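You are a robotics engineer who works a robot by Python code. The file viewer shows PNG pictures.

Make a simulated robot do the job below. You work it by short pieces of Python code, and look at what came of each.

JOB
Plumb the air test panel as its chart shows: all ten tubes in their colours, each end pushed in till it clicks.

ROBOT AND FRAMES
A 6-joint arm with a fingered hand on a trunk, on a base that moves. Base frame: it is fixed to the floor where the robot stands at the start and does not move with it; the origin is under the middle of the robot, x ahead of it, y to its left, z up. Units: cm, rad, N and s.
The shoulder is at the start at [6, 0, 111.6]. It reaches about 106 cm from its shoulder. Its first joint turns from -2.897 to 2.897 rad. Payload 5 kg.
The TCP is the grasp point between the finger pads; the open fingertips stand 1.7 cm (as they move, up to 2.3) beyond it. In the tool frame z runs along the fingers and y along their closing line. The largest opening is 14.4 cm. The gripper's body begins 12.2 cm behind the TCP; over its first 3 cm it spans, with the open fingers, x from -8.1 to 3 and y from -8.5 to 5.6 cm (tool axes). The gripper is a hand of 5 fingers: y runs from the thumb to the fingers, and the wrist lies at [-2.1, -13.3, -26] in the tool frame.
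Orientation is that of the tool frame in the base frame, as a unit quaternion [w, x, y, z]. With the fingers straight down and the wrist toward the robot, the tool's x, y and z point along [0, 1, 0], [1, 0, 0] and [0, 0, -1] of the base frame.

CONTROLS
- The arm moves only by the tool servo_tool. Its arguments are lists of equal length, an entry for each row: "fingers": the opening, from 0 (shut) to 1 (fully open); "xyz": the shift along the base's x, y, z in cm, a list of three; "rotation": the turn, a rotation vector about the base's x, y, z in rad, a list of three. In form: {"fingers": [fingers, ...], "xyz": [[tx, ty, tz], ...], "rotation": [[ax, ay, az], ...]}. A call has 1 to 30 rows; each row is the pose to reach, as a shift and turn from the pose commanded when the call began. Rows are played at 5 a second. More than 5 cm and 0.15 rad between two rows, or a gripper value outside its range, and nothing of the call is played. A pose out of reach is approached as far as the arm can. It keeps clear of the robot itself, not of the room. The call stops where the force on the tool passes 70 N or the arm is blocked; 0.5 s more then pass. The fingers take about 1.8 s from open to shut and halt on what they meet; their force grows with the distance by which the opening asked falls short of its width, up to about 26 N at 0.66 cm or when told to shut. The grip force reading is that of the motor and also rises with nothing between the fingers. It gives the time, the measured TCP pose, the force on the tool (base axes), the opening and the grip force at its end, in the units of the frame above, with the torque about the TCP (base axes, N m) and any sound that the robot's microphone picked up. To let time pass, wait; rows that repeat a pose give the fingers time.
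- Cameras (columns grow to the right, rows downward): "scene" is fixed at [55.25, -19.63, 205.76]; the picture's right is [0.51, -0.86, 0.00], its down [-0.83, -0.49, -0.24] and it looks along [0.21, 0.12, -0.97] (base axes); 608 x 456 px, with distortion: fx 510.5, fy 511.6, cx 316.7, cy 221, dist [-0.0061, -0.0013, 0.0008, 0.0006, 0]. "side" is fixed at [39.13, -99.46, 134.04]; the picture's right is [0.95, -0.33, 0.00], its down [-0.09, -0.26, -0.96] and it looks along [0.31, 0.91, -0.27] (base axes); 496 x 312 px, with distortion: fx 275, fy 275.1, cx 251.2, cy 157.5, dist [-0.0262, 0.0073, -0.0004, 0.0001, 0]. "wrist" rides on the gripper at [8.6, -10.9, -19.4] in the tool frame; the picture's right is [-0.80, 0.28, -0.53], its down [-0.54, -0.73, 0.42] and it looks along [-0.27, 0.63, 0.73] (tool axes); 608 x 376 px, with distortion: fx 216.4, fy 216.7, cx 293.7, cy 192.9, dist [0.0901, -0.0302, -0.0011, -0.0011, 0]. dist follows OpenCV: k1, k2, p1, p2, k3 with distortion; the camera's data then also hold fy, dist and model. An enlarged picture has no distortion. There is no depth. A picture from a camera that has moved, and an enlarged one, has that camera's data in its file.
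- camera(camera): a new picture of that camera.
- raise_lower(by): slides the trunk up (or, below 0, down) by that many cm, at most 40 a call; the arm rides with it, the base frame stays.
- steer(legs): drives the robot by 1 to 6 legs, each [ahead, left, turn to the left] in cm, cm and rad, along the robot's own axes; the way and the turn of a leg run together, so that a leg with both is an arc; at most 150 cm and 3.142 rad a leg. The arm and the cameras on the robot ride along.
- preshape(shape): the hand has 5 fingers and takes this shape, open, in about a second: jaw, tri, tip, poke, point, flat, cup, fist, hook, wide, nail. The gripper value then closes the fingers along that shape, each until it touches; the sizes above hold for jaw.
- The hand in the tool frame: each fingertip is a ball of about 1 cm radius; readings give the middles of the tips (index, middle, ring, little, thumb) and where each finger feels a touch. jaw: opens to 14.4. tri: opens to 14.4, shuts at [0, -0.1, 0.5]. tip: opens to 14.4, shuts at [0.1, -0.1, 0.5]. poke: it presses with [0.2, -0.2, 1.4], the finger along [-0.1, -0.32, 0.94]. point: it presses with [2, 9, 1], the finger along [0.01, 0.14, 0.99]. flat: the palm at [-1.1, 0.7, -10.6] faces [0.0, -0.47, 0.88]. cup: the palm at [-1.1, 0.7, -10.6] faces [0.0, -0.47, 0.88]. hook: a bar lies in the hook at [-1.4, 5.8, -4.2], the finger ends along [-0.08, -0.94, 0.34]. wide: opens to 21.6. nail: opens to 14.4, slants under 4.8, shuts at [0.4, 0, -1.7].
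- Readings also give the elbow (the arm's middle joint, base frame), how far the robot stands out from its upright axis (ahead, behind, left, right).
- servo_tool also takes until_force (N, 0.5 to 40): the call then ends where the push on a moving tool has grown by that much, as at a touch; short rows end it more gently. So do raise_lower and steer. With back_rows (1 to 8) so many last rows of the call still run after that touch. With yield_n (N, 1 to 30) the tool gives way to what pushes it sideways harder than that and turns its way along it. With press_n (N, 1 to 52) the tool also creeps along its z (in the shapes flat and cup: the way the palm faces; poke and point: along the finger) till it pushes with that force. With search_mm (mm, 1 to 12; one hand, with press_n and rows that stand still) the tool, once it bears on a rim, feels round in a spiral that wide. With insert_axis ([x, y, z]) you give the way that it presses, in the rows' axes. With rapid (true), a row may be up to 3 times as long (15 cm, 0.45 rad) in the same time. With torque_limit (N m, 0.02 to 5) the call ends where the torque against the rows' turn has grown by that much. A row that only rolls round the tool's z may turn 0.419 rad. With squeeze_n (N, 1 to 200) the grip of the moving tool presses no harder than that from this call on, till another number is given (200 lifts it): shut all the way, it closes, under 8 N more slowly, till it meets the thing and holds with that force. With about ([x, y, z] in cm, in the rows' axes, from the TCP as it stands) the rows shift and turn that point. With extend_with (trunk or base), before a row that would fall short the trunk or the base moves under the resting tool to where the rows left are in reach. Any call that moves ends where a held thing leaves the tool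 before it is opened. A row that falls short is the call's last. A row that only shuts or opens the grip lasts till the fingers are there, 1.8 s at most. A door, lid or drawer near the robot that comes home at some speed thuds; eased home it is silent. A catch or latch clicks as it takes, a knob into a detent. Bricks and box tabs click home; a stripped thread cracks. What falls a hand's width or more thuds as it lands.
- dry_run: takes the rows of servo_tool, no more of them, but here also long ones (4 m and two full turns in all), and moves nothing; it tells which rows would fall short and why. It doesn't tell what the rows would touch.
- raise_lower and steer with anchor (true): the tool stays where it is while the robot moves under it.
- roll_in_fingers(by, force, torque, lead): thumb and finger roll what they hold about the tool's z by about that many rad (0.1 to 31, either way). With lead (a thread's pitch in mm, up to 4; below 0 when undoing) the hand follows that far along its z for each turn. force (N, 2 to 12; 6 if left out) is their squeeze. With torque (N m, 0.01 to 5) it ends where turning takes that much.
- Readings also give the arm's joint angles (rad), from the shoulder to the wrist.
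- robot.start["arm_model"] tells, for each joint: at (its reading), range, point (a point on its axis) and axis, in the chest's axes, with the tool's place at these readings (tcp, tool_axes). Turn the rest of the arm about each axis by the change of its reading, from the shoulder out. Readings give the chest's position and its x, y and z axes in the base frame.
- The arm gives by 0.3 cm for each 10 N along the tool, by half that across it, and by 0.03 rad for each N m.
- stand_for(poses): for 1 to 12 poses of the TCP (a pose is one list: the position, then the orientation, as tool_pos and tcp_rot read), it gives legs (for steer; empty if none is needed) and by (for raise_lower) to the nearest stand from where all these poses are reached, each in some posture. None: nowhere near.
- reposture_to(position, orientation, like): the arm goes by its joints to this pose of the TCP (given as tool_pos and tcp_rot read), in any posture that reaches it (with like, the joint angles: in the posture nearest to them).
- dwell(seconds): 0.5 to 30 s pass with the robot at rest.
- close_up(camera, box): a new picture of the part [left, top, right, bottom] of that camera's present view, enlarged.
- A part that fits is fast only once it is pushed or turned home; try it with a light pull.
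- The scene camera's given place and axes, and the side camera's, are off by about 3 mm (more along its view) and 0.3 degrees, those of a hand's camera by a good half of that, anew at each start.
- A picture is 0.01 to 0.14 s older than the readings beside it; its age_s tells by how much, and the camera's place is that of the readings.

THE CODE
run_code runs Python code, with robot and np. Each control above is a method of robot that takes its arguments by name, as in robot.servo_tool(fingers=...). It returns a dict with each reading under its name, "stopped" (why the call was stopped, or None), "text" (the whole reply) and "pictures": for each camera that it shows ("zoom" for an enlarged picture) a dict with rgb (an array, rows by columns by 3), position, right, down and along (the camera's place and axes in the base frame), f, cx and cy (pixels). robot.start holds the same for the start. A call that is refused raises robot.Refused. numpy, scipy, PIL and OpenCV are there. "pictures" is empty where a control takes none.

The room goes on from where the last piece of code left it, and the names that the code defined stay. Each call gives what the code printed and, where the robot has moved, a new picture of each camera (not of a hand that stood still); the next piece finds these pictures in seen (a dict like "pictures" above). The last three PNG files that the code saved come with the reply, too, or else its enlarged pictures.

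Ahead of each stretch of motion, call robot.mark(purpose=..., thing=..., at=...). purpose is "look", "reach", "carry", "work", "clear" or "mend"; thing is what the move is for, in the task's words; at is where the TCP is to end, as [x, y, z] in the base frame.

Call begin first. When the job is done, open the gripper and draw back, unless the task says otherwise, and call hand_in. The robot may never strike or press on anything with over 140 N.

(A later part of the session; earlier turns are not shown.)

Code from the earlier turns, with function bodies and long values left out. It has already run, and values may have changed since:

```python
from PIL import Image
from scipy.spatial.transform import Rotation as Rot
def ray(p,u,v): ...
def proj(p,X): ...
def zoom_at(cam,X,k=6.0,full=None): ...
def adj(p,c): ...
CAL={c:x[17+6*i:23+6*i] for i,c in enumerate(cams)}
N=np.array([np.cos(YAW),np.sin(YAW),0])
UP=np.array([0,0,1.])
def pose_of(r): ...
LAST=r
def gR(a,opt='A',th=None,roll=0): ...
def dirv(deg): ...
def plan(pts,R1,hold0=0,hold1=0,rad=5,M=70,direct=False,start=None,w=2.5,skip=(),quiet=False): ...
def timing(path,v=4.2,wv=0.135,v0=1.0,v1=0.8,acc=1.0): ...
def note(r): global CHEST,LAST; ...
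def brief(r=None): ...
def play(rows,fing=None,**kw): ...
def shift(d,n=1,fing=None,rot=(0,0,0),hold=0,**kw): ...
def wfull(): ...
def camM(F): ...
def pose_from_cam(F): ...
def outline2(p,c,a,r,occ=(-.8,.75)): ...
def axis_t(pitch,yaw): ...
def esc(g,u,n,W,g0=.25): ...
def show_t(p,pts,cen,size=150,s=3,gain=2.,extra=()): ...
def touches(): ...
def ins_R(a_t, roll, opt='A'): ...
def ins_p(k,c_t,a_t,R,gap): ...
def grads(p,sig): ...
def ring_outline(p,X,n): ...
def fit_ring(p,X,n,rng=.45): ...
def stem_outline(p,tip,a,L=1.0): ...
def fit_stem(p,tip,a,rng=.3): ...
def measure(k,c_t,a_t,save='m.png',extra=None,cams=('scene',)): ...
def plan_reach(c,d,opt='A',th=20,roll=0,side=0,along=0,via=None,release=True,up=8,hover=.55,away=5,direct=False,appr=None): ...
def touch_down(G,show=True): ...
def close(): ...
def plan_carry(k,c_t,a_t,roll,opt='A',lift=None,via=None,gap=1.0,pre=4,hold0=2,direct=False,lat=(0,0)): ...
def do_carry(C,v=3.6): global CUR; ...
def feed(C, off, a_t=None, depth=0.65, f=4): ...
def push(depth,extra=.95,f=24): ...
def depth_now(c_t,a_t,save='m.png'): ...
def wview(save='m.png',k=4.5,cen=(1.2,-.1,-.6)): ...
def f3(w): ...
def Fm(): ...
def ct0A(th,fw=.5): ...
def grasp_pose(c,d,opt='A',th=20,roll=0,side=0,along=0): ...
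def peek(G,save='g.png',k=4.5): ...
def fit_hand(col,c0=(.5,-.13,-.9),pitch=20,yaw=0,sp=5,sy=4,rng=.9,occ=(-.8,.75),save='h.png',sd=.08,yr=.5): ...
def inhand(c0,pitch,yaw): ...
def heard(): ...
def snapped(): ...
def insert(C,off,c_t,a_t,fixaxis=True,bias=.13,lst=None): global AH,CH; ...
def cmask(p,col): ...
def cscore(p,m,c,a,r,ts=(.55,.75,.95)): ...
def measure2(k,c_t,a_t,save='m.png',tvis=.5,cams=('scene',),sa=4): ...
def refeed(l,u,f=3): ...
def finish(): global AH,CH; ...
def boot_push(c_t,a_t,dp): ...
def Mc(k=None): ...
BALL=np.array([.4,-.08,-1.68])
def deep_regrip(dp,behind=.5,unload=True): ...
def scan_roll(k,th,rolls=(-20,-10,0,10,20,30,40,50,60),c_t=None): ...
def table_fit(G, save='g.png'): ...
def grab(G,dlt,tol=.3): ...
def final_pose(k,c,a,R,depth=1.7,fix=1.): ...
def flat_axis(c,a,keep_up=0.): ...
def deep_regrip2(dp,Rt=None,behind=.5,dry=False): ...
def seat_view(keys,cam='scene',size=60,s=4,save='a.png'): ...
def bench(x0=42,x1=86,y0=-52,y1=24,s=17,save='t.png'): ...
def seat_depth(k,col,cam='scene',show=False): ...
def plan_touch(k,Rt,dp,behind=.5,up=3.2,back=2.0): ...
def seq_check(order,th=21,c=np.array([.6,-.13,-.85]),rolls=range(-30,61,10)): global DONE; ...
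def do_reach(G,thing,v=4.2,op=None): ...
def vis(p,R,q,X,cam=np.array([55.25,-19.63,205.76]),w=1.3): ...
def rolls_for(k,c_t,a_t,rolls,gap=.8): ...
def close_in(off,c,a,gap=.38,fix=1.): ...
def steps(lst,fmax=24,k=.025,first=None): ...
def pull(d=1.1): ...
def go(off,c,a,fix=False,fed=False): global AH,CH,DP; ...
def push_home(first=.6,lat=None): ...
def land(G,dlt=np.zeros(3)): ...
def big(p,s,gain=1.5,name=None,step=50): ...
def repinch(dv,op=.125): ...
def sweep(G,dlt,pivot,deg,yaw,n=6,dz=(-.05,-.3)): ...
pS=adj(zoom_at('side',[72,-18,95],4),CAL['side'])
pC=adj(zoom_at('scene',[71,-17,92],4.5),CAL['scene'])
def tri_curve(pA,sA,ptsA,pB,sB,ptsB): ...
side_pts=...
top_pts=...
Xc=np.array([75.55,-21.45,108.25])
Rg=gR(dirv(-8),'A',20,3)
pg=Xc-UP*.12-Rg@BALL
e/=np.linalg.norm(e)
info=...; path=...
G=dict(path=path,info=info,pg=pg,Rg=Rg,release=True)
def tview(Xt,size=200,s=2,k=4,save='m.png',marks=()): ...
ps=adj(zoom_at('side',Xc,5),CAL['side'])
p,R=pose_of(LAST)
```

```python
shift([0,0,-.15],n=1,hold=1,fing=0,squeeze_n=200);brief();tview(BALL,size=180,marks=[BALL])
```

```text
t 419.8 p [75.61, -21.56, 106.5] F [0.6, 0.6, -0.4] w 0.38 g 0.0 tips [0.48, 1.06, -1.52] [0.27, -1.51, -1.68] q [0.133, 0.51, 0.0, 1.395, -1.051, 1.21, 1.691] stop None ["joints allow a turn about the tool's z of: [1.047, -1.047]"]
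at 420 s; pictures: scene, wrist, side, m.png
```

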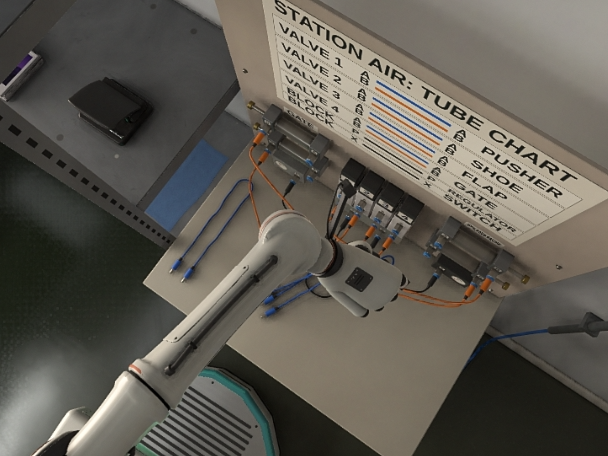

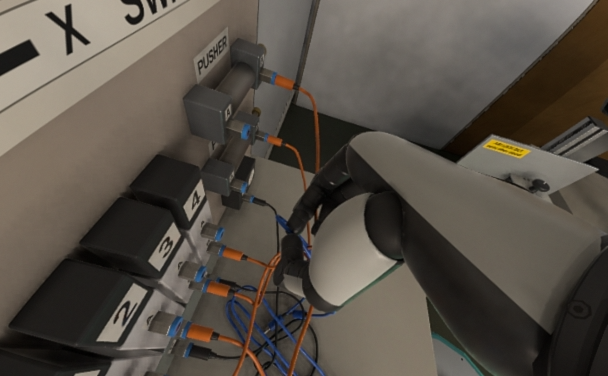

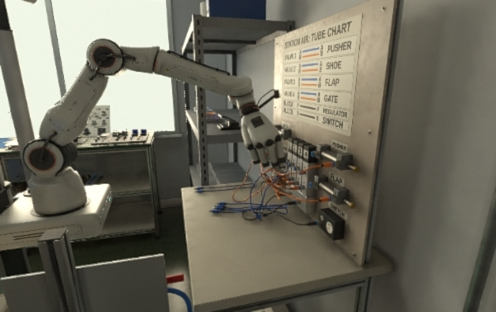

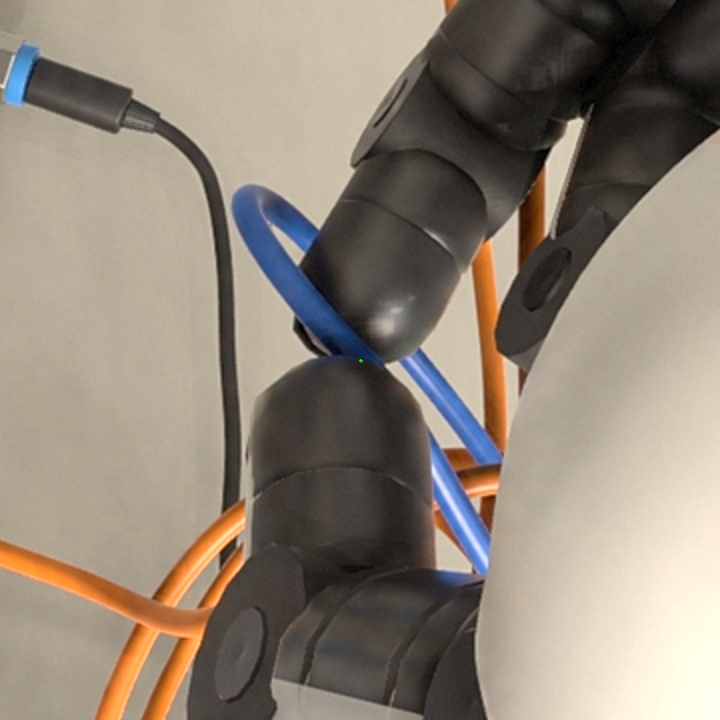

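```python
p,R=pose_of(LAST)
robot.mark(purpose='work',thing='blue tube: draw it out of the knot',at=[68,-30,134])
ts=[0,.03,.1,.2,.33,.48,.64,.8,.92,1];dv=np.array([-1.5,-3,11.])
note(robot.servo_tool(fingers=[0]*len(ts),xyz=[(dv*t).tolist() for t in ts],rotation=[[0,0,0]]*len(ts)));brief()
tview(BALL,size=180,marks=[BALL])
pS=adj(zoom_at('side',[72,-20,104],3),CAL['side']);big(pS,3,name='s.png')
```

```text
t 423.6 p [74.26, -24.37, 117.31] F [0.4, -0.2, -0.6] w 0.01 g 25.9 tips [0.64, 0.5, -1.62] [0.38, -1.13, -1.8] q [0.183, 0.442, 0.0, 1.229, -1.033, 1.398, 1.419] stop None ["joints allow a turn about the tool's z of: [0.698, -1.047]"]
at 424 s; pictures: scene, wrist, side, m.png, s.png
```

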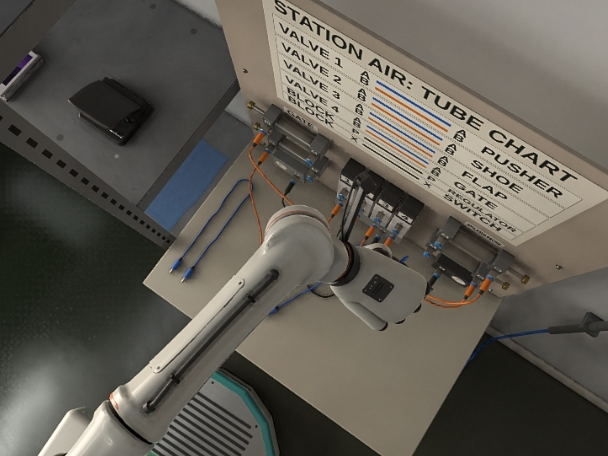

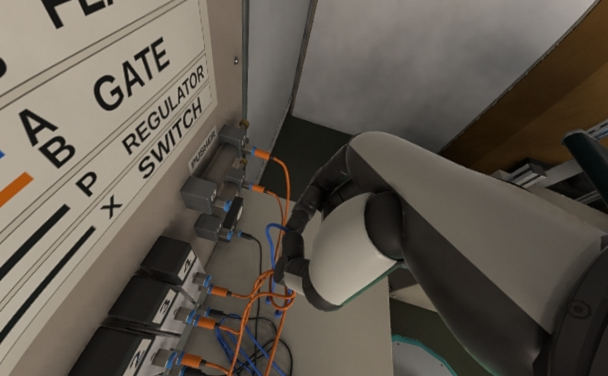

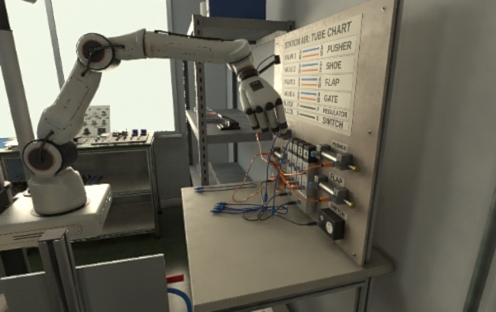

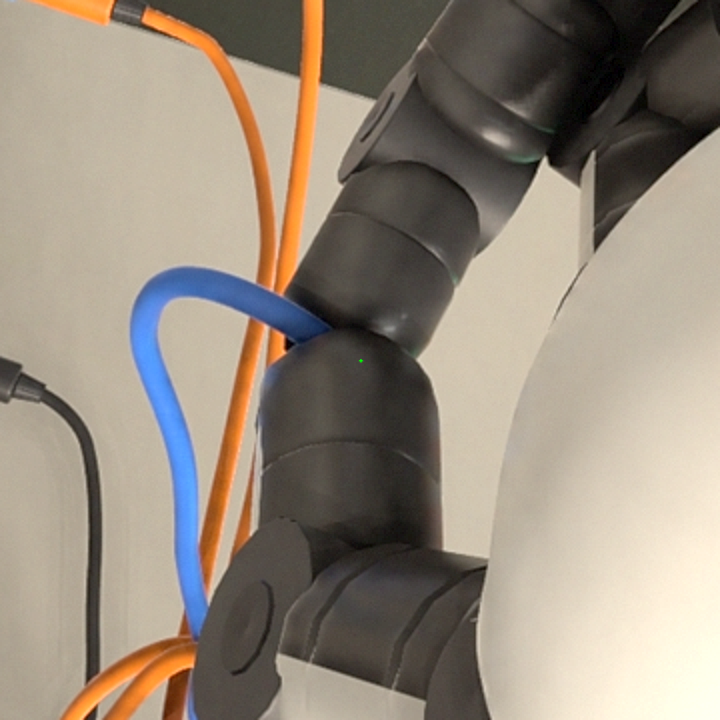

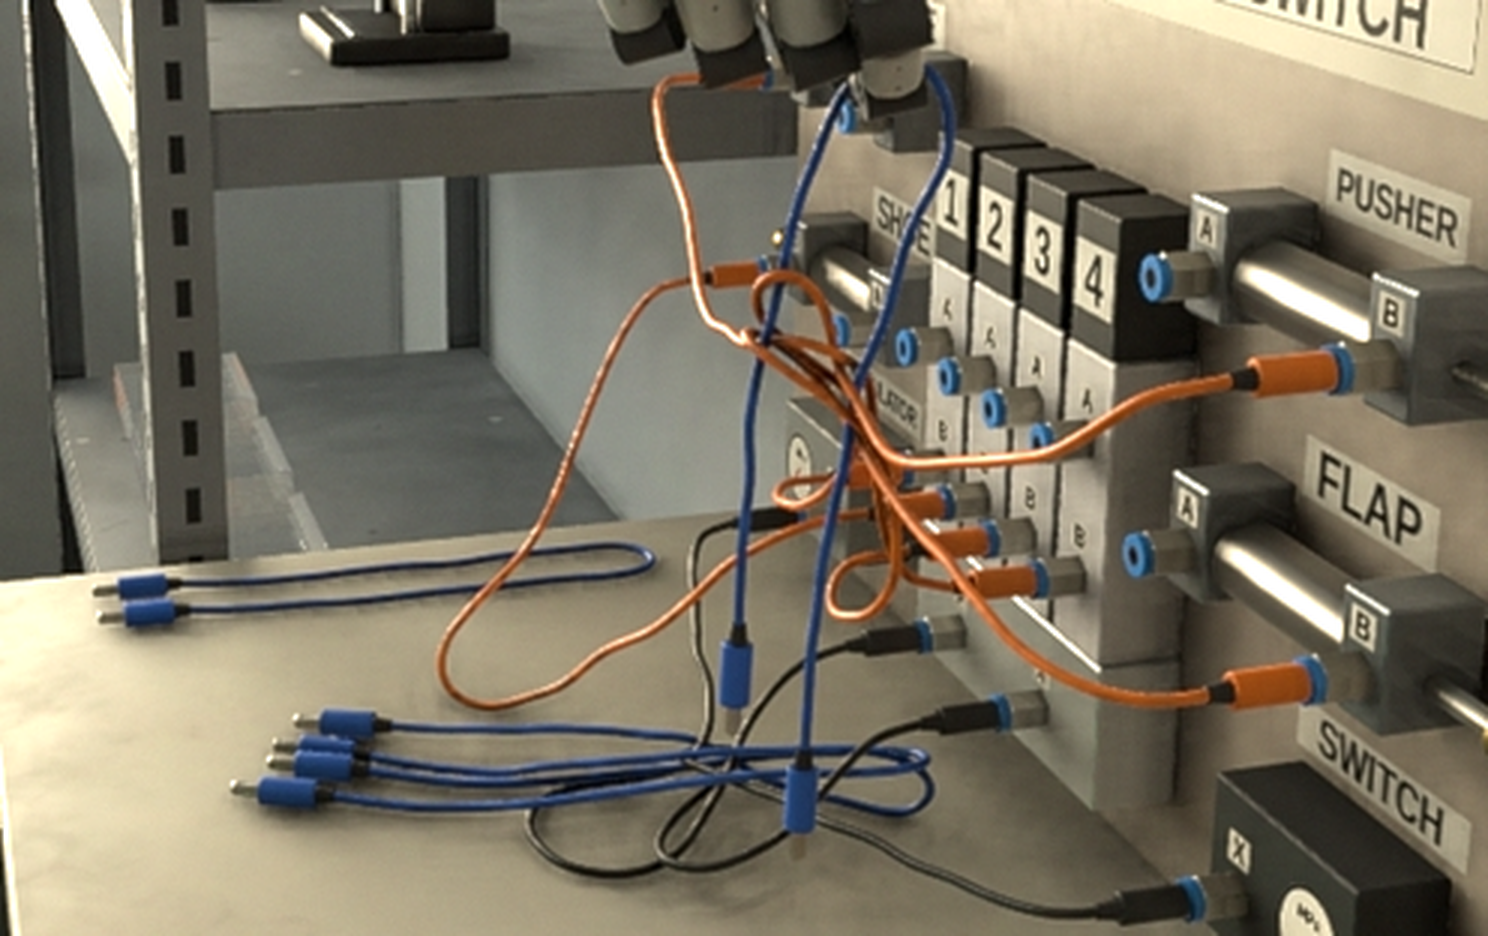

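```python
from PIL import Image
a=robot.camera(camera='side')['pictures']['side'];b=robot.camera(camera='scene')['pictures']['scene'];c=robot.camera(camera='wrist')['pictures']['wrist']
Image.fromarray(b['rgb']).resize((1216,912),Image.LANCZOS).save('a.png')
z=robot.close_up(camera='side',box=[215,130,345,260])['pictures']['zoom'];Image.fromarray(z['rgb']).resize((900,900),Image.LANCZOS).save('b.png')
Image.fromarray(c['rgb']).resize((1216,752),Image.LANCZOS).save('c.png')
import inspect
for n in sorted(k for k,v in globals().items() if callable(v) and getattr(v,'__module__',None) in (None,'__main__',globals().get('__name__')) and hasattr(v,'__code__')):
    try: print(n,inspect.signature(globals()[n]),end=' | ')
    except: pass
```

```text
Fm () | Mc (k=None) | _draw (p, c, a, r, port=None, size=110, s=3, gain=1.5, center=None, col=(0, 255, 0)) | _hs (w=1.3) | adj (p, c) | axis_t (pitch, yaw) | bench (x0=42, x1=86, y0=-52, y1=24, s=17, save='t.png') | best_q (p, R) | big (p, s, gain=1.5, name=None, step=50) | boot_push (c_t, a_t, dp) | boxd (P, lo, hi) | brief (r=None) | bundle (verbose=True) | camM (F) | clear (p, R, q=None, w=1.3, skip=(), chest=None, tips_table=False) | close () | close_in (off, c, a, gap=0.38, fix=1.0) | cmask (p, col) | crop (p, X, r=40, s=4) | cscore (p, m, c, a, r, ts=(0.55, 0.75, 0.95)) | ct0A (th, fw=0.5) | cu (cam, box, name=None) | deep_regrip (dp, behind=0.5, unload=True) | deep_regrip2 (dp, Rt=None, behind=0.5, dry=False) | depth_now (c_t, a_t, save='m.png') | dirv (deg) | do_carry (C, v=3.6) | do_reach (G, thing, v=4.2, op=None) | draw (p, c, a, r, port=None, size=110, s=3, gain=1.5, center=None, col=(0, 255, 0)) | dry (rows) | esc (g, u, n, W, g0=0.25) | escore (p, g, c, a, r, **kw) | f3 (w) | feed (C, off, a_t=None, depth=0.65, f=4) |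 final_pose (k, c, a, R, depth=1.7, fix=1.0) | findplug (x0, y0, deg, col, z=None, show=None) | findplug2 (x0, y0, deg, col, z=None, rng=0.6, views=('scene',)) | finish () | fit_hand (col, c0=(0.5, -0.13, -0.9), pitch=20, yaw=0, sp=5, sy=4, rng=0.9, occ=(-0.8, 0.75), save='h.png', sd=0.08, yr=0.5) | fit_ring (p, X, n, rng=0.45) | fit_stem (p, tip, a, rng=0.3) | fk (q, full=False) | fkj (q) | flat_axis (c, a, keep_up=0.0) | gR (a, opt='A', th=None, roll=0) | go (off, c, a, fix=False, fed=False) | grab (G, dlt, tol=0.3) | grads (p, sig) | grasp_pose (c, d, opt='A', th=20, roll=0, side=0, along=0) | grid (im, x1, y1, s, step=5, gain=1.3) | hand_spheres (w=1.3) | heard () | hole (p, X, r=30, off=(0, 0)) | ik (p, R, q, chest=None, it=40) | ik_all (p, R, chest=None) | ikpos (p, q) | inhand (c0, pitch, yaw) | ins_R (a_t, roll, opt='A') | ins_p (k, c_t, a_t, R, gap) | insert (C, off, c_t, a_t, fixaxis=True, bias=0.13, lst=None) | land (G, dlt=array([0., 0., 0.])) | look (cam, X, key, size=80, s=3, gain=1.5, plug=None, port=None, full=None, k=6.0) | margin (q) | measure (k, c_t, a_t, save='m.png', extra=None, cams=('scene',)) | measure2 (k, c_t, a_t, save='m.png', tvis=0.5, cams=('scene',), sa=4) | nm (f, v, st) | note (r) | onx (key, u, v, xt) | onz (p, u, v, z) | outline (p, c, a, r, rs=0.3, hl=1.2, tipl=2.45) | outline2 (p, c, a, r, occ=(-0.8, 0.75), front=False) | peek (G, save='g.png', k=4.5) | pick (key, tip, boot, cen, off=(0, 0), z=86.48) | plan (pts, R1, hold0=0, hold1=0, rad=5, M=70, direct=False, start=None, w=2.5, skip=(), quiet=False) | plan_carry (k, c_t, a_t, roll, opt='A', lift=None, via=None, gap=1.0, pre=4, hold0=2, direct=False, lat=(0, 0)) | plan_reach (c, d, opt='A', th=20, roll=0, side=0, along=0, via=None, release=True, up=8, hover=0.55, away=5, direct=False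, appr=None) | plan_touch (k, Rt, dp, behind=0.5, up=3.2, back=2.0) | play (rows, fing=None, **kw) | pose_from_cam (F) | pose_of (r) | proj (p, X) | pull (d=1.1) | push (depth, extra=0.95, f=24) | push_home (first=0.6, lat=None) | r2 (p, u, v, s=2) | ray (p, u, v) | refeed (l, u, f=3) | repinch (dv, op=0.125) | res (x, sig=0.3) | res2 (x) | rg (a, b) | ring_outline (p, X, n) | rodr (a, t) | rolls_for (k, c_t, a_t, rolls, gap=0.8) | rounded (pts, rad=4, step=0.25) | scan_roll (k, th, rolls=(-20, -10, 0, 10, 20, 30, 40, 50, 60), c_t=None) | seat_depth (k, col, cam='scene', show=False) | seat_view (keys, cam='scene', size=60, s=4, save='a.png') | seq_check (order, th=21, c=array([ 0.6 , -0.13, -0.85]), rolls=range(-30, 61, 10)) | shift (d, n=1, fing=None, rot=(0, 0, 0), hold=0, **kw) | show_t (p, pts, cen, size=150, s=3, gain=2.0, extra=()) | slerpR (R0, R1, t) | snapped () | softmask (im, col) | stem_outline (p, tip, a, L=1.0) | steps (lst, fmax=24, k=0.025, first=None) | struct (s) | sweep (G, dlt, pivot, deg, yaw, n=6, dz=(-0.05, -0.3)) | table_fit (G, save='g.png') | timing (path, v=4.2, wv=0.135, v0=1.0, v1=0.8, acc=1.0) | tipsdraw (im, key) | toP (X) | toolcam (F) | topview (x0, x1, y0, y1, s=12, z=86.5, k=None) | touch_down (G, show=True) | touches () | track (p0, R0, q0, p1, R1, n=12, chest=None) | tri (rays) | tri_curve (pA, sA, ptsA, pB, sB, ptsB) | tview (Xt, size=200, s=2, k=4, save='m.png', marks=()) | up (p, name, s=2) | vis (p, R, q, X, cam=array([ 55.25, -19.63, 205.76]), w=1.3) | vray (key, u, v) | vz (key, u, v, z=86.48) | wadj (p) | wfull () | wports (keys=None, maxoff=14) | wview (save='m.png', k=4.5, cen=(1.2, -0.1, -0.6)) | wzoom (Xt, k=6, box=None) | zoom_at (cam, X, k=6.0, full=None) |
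at 424 s; pictures: a.png, b.png, c.png
```

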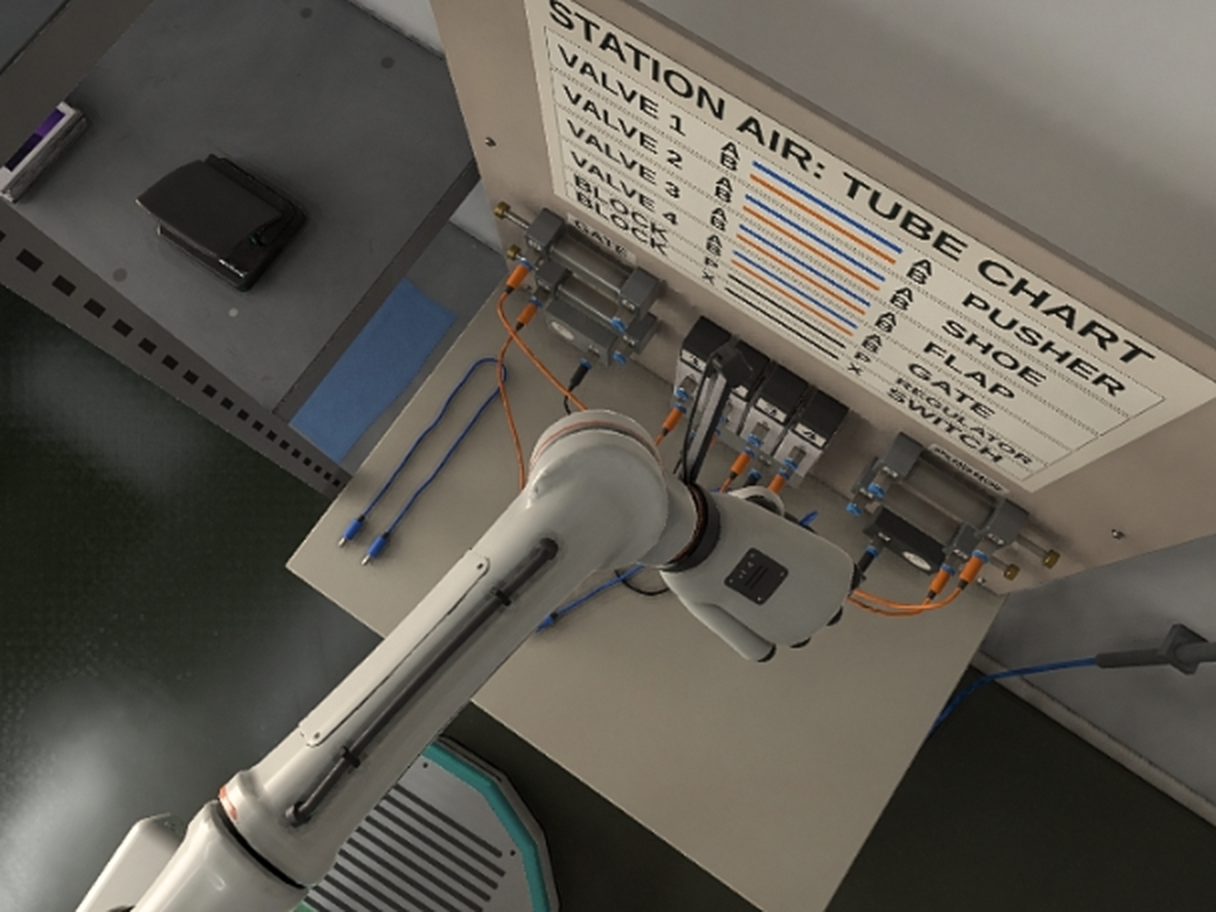

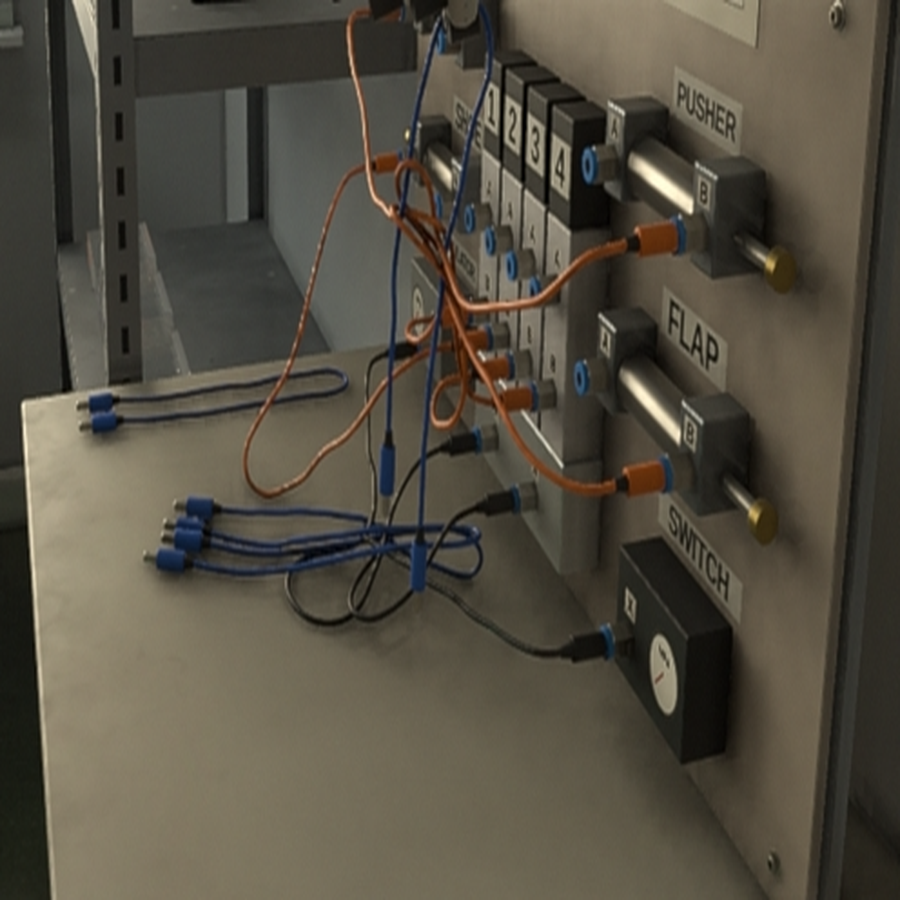

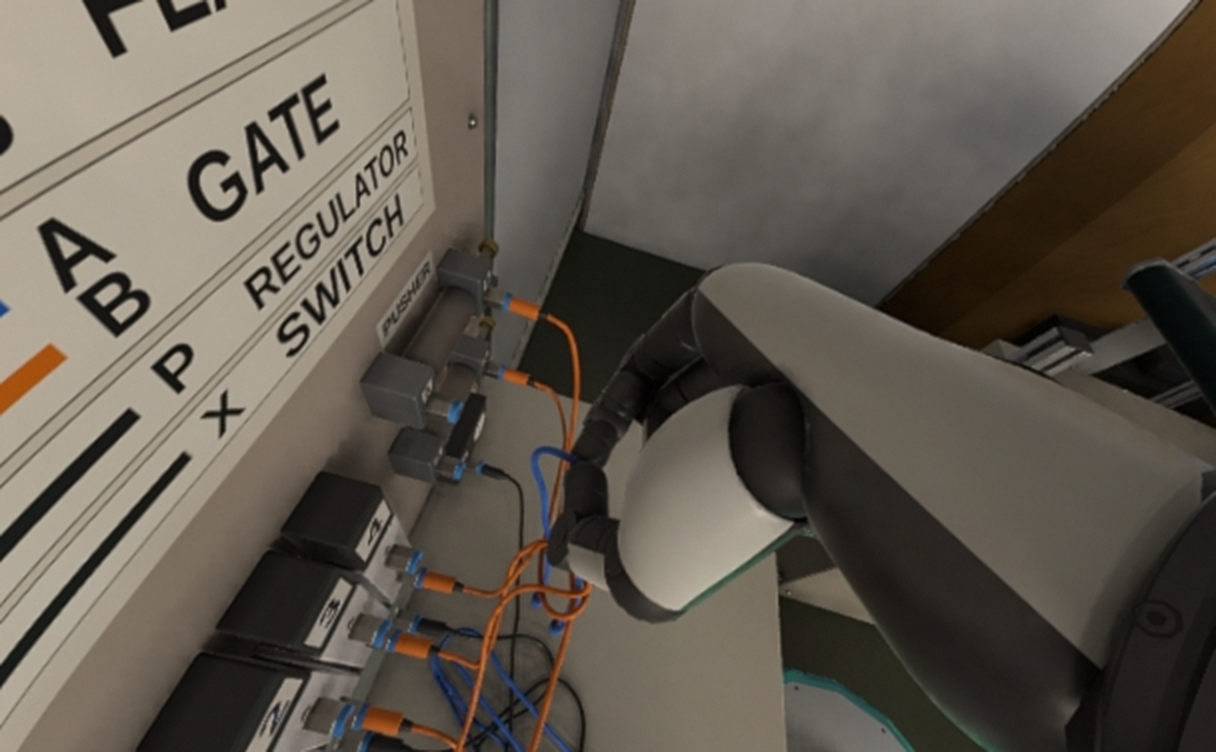

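```python
p,R=pose_of(LAST)[:2]
out=plan([np.array([71.5,-26,126.]),np.array([69.5,-27,138.])],R)
print(type(out),len(out),out[1] if isinstance(out,tuple) else None)
path=out[0];print(path[0],path[-1])
rows=timing(path,v=1.0,v0=.5,v1=.5);print(len(rows),rows[0],rows[-1])
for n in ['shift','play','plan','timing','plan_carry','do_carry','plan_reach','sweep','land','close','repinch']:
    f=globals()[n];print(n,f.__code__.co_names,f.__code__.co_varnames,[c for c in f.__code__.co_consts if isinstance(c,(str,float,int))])
```

```text
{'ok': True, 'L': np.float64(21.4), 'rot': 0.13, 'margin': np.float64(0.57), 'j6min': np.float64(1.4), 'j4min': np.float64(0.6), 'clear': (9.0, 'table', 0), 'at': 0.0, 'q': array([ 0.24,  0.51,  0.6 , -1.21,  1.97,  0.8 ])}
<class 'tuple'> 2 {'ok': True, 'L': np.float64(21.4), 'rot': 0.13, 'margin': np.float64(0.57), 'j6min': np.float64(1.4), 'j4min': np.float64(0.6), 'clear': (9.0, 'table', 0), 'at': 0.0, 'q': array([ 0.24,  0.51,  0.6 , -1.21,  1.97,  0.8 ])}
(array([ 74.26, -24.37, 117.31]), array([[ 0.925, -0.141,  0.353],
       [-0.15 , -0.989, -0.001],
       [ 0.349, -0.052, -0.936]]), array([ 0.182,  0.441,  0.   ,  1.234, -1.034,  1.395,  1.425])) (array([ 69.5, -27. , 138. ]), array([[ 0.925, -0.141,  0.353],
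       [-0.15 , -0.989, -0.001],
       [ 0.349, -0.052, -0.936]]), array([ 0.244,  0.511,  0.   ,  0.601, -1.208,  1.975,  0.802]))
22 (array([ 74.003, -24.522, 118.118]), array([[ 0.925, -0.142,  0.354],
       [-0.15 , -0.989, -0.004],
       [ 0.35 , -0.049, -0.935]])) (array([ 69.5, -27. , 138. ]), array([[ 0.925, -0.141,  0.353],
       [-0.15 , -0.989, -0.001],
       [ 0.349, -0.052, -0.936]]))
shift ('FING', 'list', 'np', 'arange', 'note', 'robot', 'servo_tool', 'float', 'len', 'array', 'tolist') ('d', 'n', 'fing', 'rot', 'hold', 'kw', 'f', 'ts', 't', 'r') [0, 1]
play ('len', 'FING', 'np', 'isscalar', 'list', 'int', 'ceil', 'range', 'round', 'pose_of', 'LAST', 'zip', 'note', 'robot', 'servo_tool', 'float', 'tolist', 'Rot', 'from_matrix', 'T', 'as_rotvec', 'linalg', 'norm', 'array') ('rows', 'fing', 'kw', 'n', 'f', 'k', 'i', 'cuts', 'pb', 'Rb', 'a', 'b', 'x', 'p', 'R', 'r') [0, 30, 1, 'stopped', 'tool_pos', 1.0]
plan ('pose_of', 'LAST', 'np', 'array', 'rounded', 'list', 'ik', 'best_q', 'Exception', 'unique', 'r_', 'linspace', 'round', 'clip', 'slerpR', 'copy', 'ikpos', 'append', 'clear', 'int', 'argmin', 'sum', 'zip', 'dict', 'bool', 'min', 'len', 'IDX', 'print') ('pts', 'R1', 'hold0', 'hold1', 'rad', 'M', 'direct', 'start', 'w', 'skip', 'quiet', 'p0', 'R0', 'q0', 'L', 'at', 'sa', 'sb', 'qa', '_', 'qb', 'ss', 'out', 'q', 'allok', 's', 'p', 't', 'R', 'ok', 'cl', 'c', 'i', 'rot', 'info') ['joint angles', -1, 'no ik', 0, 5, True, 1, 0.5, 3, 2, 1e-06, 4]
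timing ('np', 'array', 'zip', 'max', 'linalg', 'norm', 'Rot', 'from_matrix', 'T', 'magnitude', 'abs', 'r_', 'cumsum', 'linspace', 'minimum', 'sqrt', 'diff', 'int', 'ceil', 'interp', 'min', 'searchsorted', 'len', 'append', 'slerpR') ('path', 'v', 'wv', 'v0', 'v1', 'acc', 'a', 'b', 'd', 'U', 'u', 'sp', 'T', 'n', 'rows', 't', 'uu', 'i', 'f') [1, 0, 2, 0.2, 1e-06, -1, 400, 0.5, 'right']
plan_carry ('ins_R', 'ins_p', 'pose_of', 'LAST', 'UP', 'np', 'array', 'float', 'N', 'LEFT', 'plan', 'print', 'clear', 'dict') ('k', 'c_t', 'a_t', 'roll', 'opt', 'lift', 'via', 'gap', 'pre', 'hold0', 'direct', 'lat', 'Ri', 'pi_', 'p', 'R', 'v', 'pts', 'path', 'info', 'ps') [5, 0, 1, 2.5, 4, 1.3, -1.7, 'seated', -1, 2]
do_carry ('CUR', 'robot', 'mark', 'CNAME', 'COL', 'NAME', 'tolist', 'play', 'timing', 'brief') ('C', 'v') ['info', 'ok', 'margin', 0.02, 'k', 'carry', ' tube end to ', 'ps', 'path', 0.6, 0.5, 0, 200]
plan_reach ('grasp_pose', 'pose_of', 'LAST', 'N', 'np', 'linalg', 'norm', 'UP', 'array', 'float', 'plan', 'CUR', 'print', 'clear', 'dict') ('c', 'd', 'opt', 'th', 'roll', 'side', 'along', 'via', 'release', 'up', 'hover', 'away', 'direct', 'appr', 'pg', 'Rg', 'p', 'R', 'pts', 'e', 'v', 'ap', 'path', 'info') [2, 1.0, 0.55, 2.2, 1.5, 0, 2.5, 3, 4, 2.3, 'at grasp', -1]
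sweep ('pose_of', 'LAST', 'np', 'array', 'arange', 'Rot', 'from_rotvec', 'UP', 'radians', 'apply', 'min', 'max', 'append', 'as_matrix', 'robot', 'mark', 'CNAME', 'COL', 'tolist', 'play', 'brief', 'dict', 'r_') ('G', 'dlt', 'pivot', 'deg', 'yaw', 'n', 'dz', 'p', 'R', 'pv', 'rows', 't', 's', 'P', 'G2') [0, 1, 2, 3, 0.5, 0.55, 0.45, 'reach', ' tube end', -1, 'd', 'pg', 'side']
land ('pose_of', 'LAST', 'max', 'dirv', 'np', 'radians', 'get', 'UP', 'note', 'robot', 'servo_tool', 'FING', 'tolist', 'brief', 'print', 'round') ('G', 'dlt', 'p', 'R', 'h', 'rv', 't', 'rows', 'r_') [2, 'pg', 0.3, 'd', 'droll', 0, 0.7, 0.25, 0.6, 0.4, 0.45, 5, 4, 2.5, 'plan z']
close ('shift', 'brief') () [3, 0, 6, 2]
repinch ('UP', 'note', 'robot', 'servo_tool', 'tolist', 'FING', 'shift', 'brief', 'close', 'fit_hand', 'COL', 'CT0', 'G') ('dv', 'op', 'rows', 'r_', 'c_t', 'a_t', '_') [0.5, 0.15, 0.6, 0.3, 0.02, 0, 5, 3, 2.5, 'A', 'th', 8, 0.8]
at 424 s; pictures: none, as the robot has not moved
```

```python
robot.mark(purpose='work',thing='blue tube (draw it free of the orange tubes)',at=[70.3,-26.7,134])
rows=timing(path,v=1.2,v0=.6,v1=.6)
rows=[r for r in rows if r[0][2]<=134.2]
play(rows,fing=0,until_force=4.5);brief()
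def sv(box=(215,100,345,260),name='b.png',s=900):
    z=robot.close_up(camera='side',box=list(box))['pictures']['zoom'];h,w=z['rgb'].shape[:2]
    im=np.clip(z['rgb'].astype(float)*1.4,0,255).astype(np.uint8)
    Image.fromarray(im).resize((int(s*(box[2]-box[0])/(box[3]-box[1])),s),Image.LANCZOS).save(name);return z
sv();
```

```text
t 431.3 p [70.25, -26.68, 133.62] F [0.1, 0.3, -1.0] w 0.01 g 26.3 tips [0.64, 0.5, -1.62] [0.38, -1.13, -1.8] q [0.23, 0.487, 0.0, 0.745, -1.18, 1.888, 0.894] stop None ["joints allow a turn about the tool's z of: [0.175, -2.443]"]
at 431 s; pictures: scene, wrist, side, b.png
```

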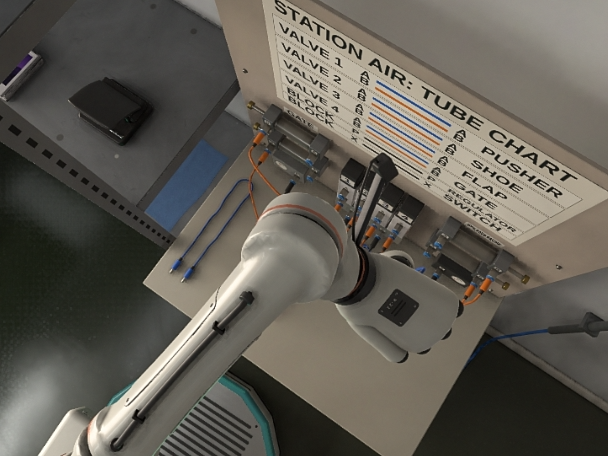

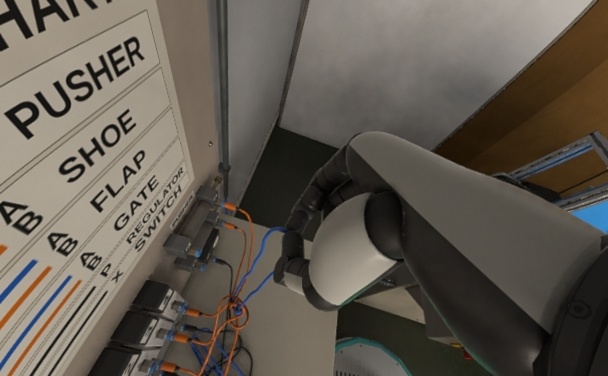

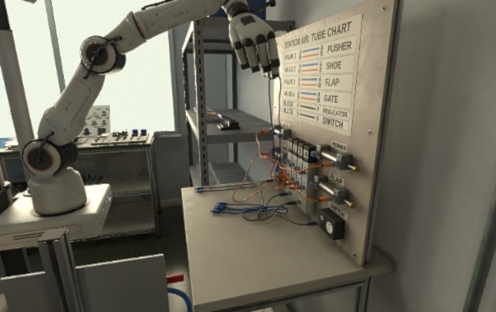

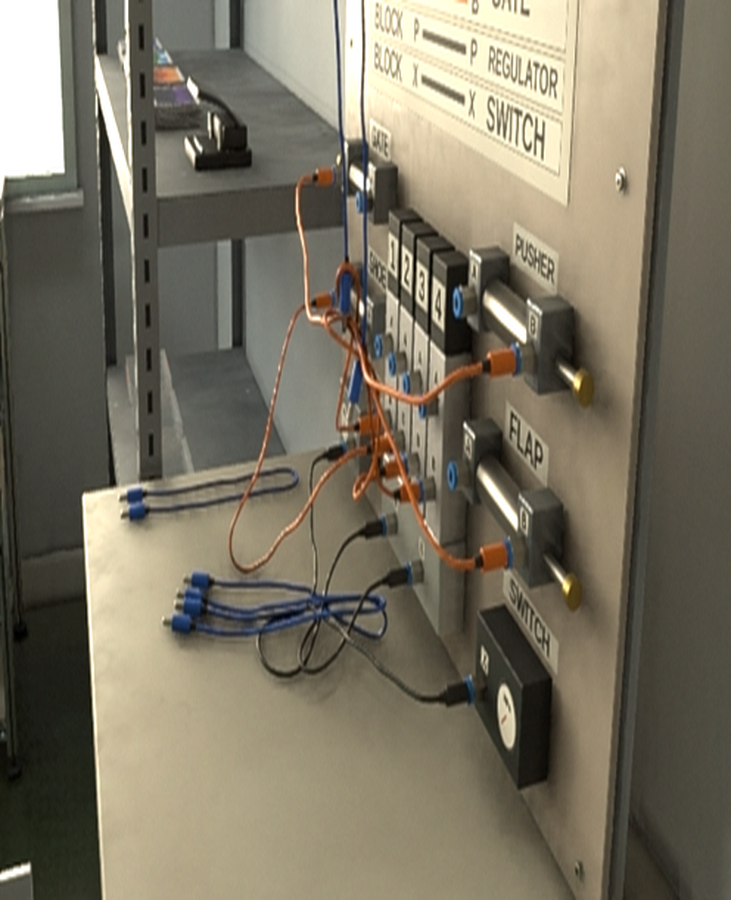

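```python
z=robot.close_up(camera='side',box=[235,130,325,187])['pictures']['zoom'];Image.fromarray(np.clip(z['rgb']*1.4,0,255).astype(np.uint8)).resize((1240,780),Image.LANCZOS).save('a.png')
z=robot.close_up(camera='wrist',box=[170,250,320,343])['pictures']['zoom'];Image.fromarray(np.clip(z['rgb']*1.4,0,255).astype(np.uint8)).resize((1216,752),Image.LANCZOS).save('b.png')
p,R=pose_of(LAST)[:2]
for tgt in [(66,-27,144),(64,-27,143),(62,-28,142)]:
    path,info=plan([np.array(tgt,float)],R)
```

```text
Traceback (most recent call last):
  File "code196", line 5, in <module>
    path,info=plan([np.array(tgt,float)],R)
              ~~~~^^^^^^^^^^^^^^^^^^^^^^^^^
Exception: no ik
at 431 s; pictures: a.png, b.png
```

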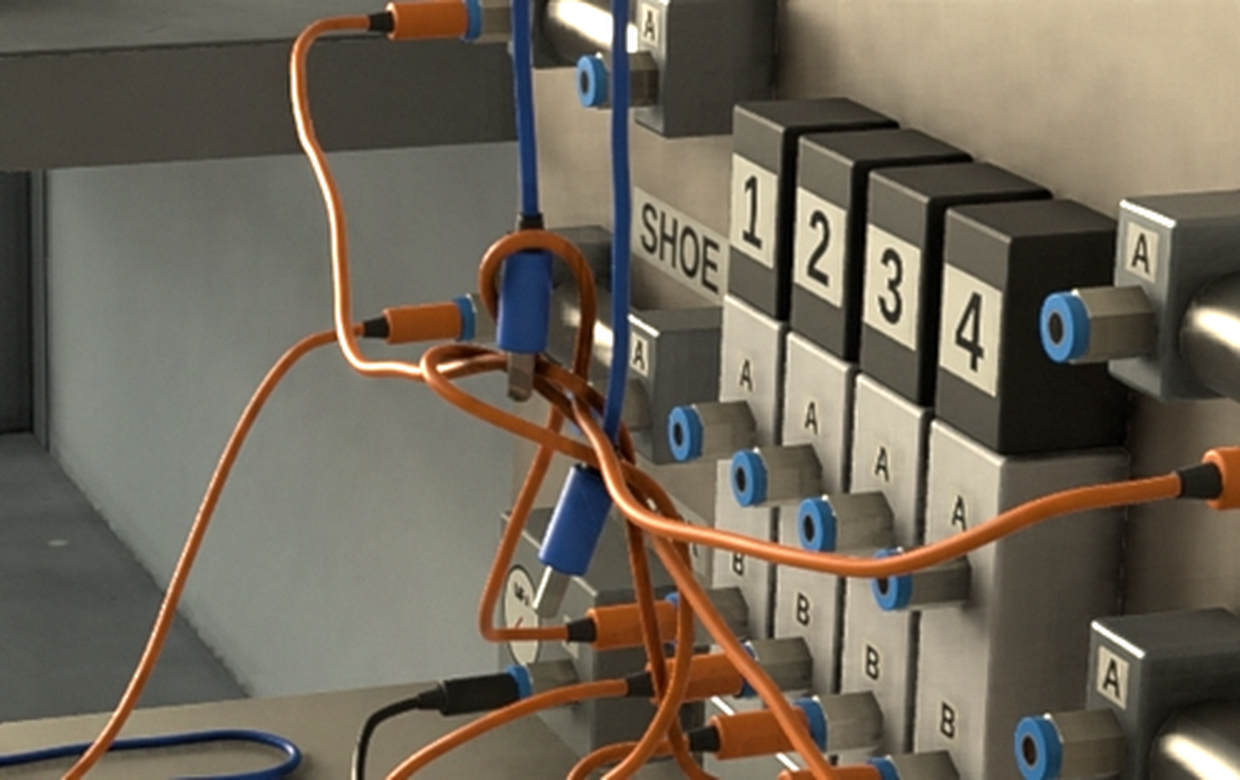

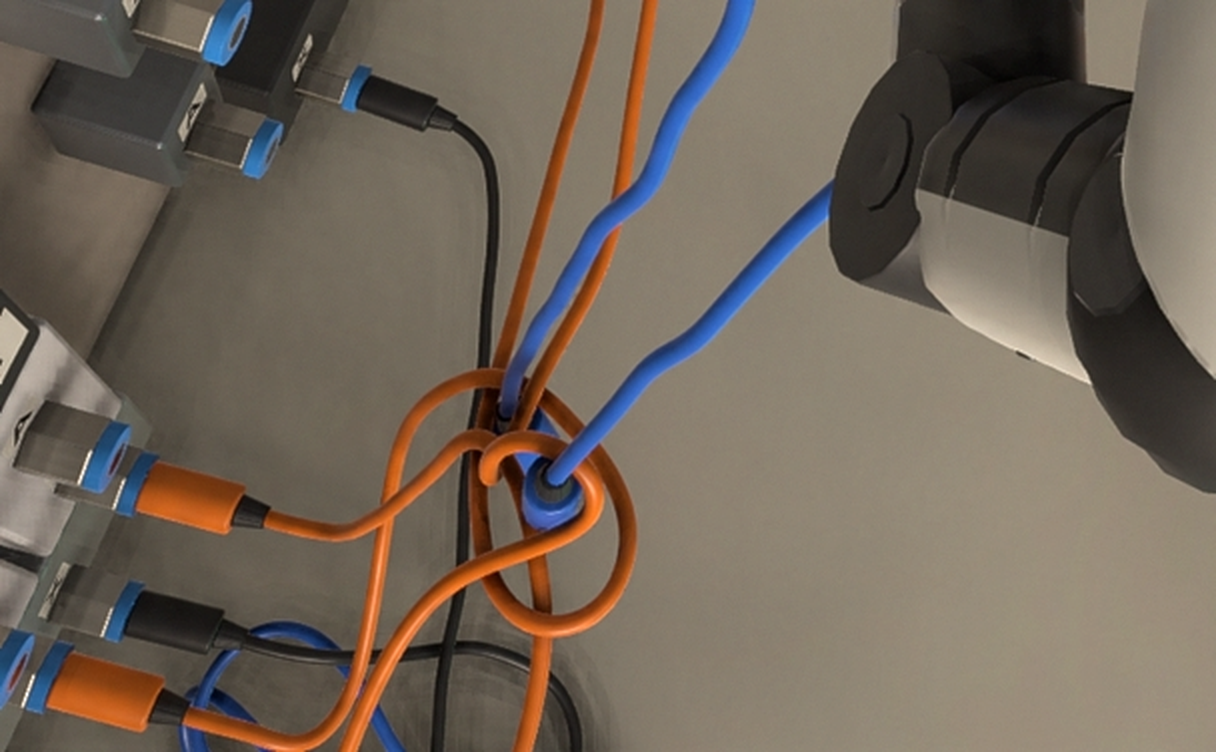

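```python
p,R=pose_of(LAST)[:2]
for tgt,ang in [((68,-27,144),-15),((68,-27,144),-25),((67,-27,146),-30)]:
    R1=Rot.from_rotvec([0,np.radians(ang),0]).as_matrix()@R
    try: path,info=plan([np.array(tgt,float)],R1)
    except Exception as e: print(tgt,ang,e)
```

```text
{'ok': True, 'L': np.float64(10.6), 'rot': 0.26, 'margin': np.float64(0.71), 'j6min': np.float64(1.72), 'j4min': np.float64(0.74), 'clear': (9.0, 'table', 0), 'at': 0.0, 'q': array([ 0.28,  0.3 ,  0.81, -1.03,  1.72,  1.03])}
{'ok': True, 'L': np.float64(10.6), 'rot': 0.44, 'margin': np.float64(0.71), 'j6min': np.float64(1.38), 'j4min': np.float64(0.74), 'clear': (9.0, 'table', 0), 'at': 0.0, 'q': array([ 0.3 ,  0.13,  1.12, -0.88,  1.38,  1.31])}
{'ok': True, 'L': np.float64(12.8), 'rot': 0.53, 'margin': np.float64(0.71), 'j6min': np.float64(1.28), 'j4min': np.float64(0.74), 'clear': (9.0, 'table', 0), 'at': 0.0, 'q': array([ 0.31,  0.06,  1.2 , -0.83,  1.28,  1.38])}
at 431 s; pictures: none, as the robot has not moved
```

```python
R1=Rot.from_rotvec([0,np.radians(-16),0]).as_matrix()@R
path,info=plan([np.array((68,-27,144.))],R1)
robot.mark(purpose='work',thing='blue tube (draw it free of the orange tubes)',at=[68,-27,144])
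play(timing(path,v=1.0,v0=.6,v1=.6),fing=0,until_force=4.5);brief()
def sz(box,name='a.png',cam='side',g=1.4):
    z=robot.close_up(camera=cam,box=list(box))['pictures']['zoom'];h,w=z['rgb'].shape[:2]
    H=780;W=int(H*(box[2]-box[0])/(box[3]-box[1]))
    Image.fromarray(np.clip(z['rgb']*g,0,255).astype(np.uint8)).resize((W,H),Image.LANCZOS).save(name);return z
sz([215,105,345,187]);sz([190,250,360,355],'b.png','wrist');
```

```text
{'ok': True, 'L': np.float64(10.6), 'rot': 0.28, 'margin': np.float64(0.71), 'j6min': np.float64(1.68), 'j4min': np.float64(0.74), 'clear': (9.0, 'table', 0), 'at': 0.0, 'q': array([ 0.28,  0.28,  0.85, -1.01,  1.68,  1.06])}
t 436.1 p [67.98, -26.97, 144.02] F [0.2, 0.3, -0.7] w 0.01 g 26.1 tips [0.64, 0.5, -1.62] [0.38, -1.13, -1.8] q [0.278, 0.284, 0.0, 0.843, -1.011, 1.684, 1.056] stop None ["joints allow a turn about the tool's z of: [0.175, -2.618]"]
at 438 s; pictures: scene, wrist, side, a.png, b.png
```

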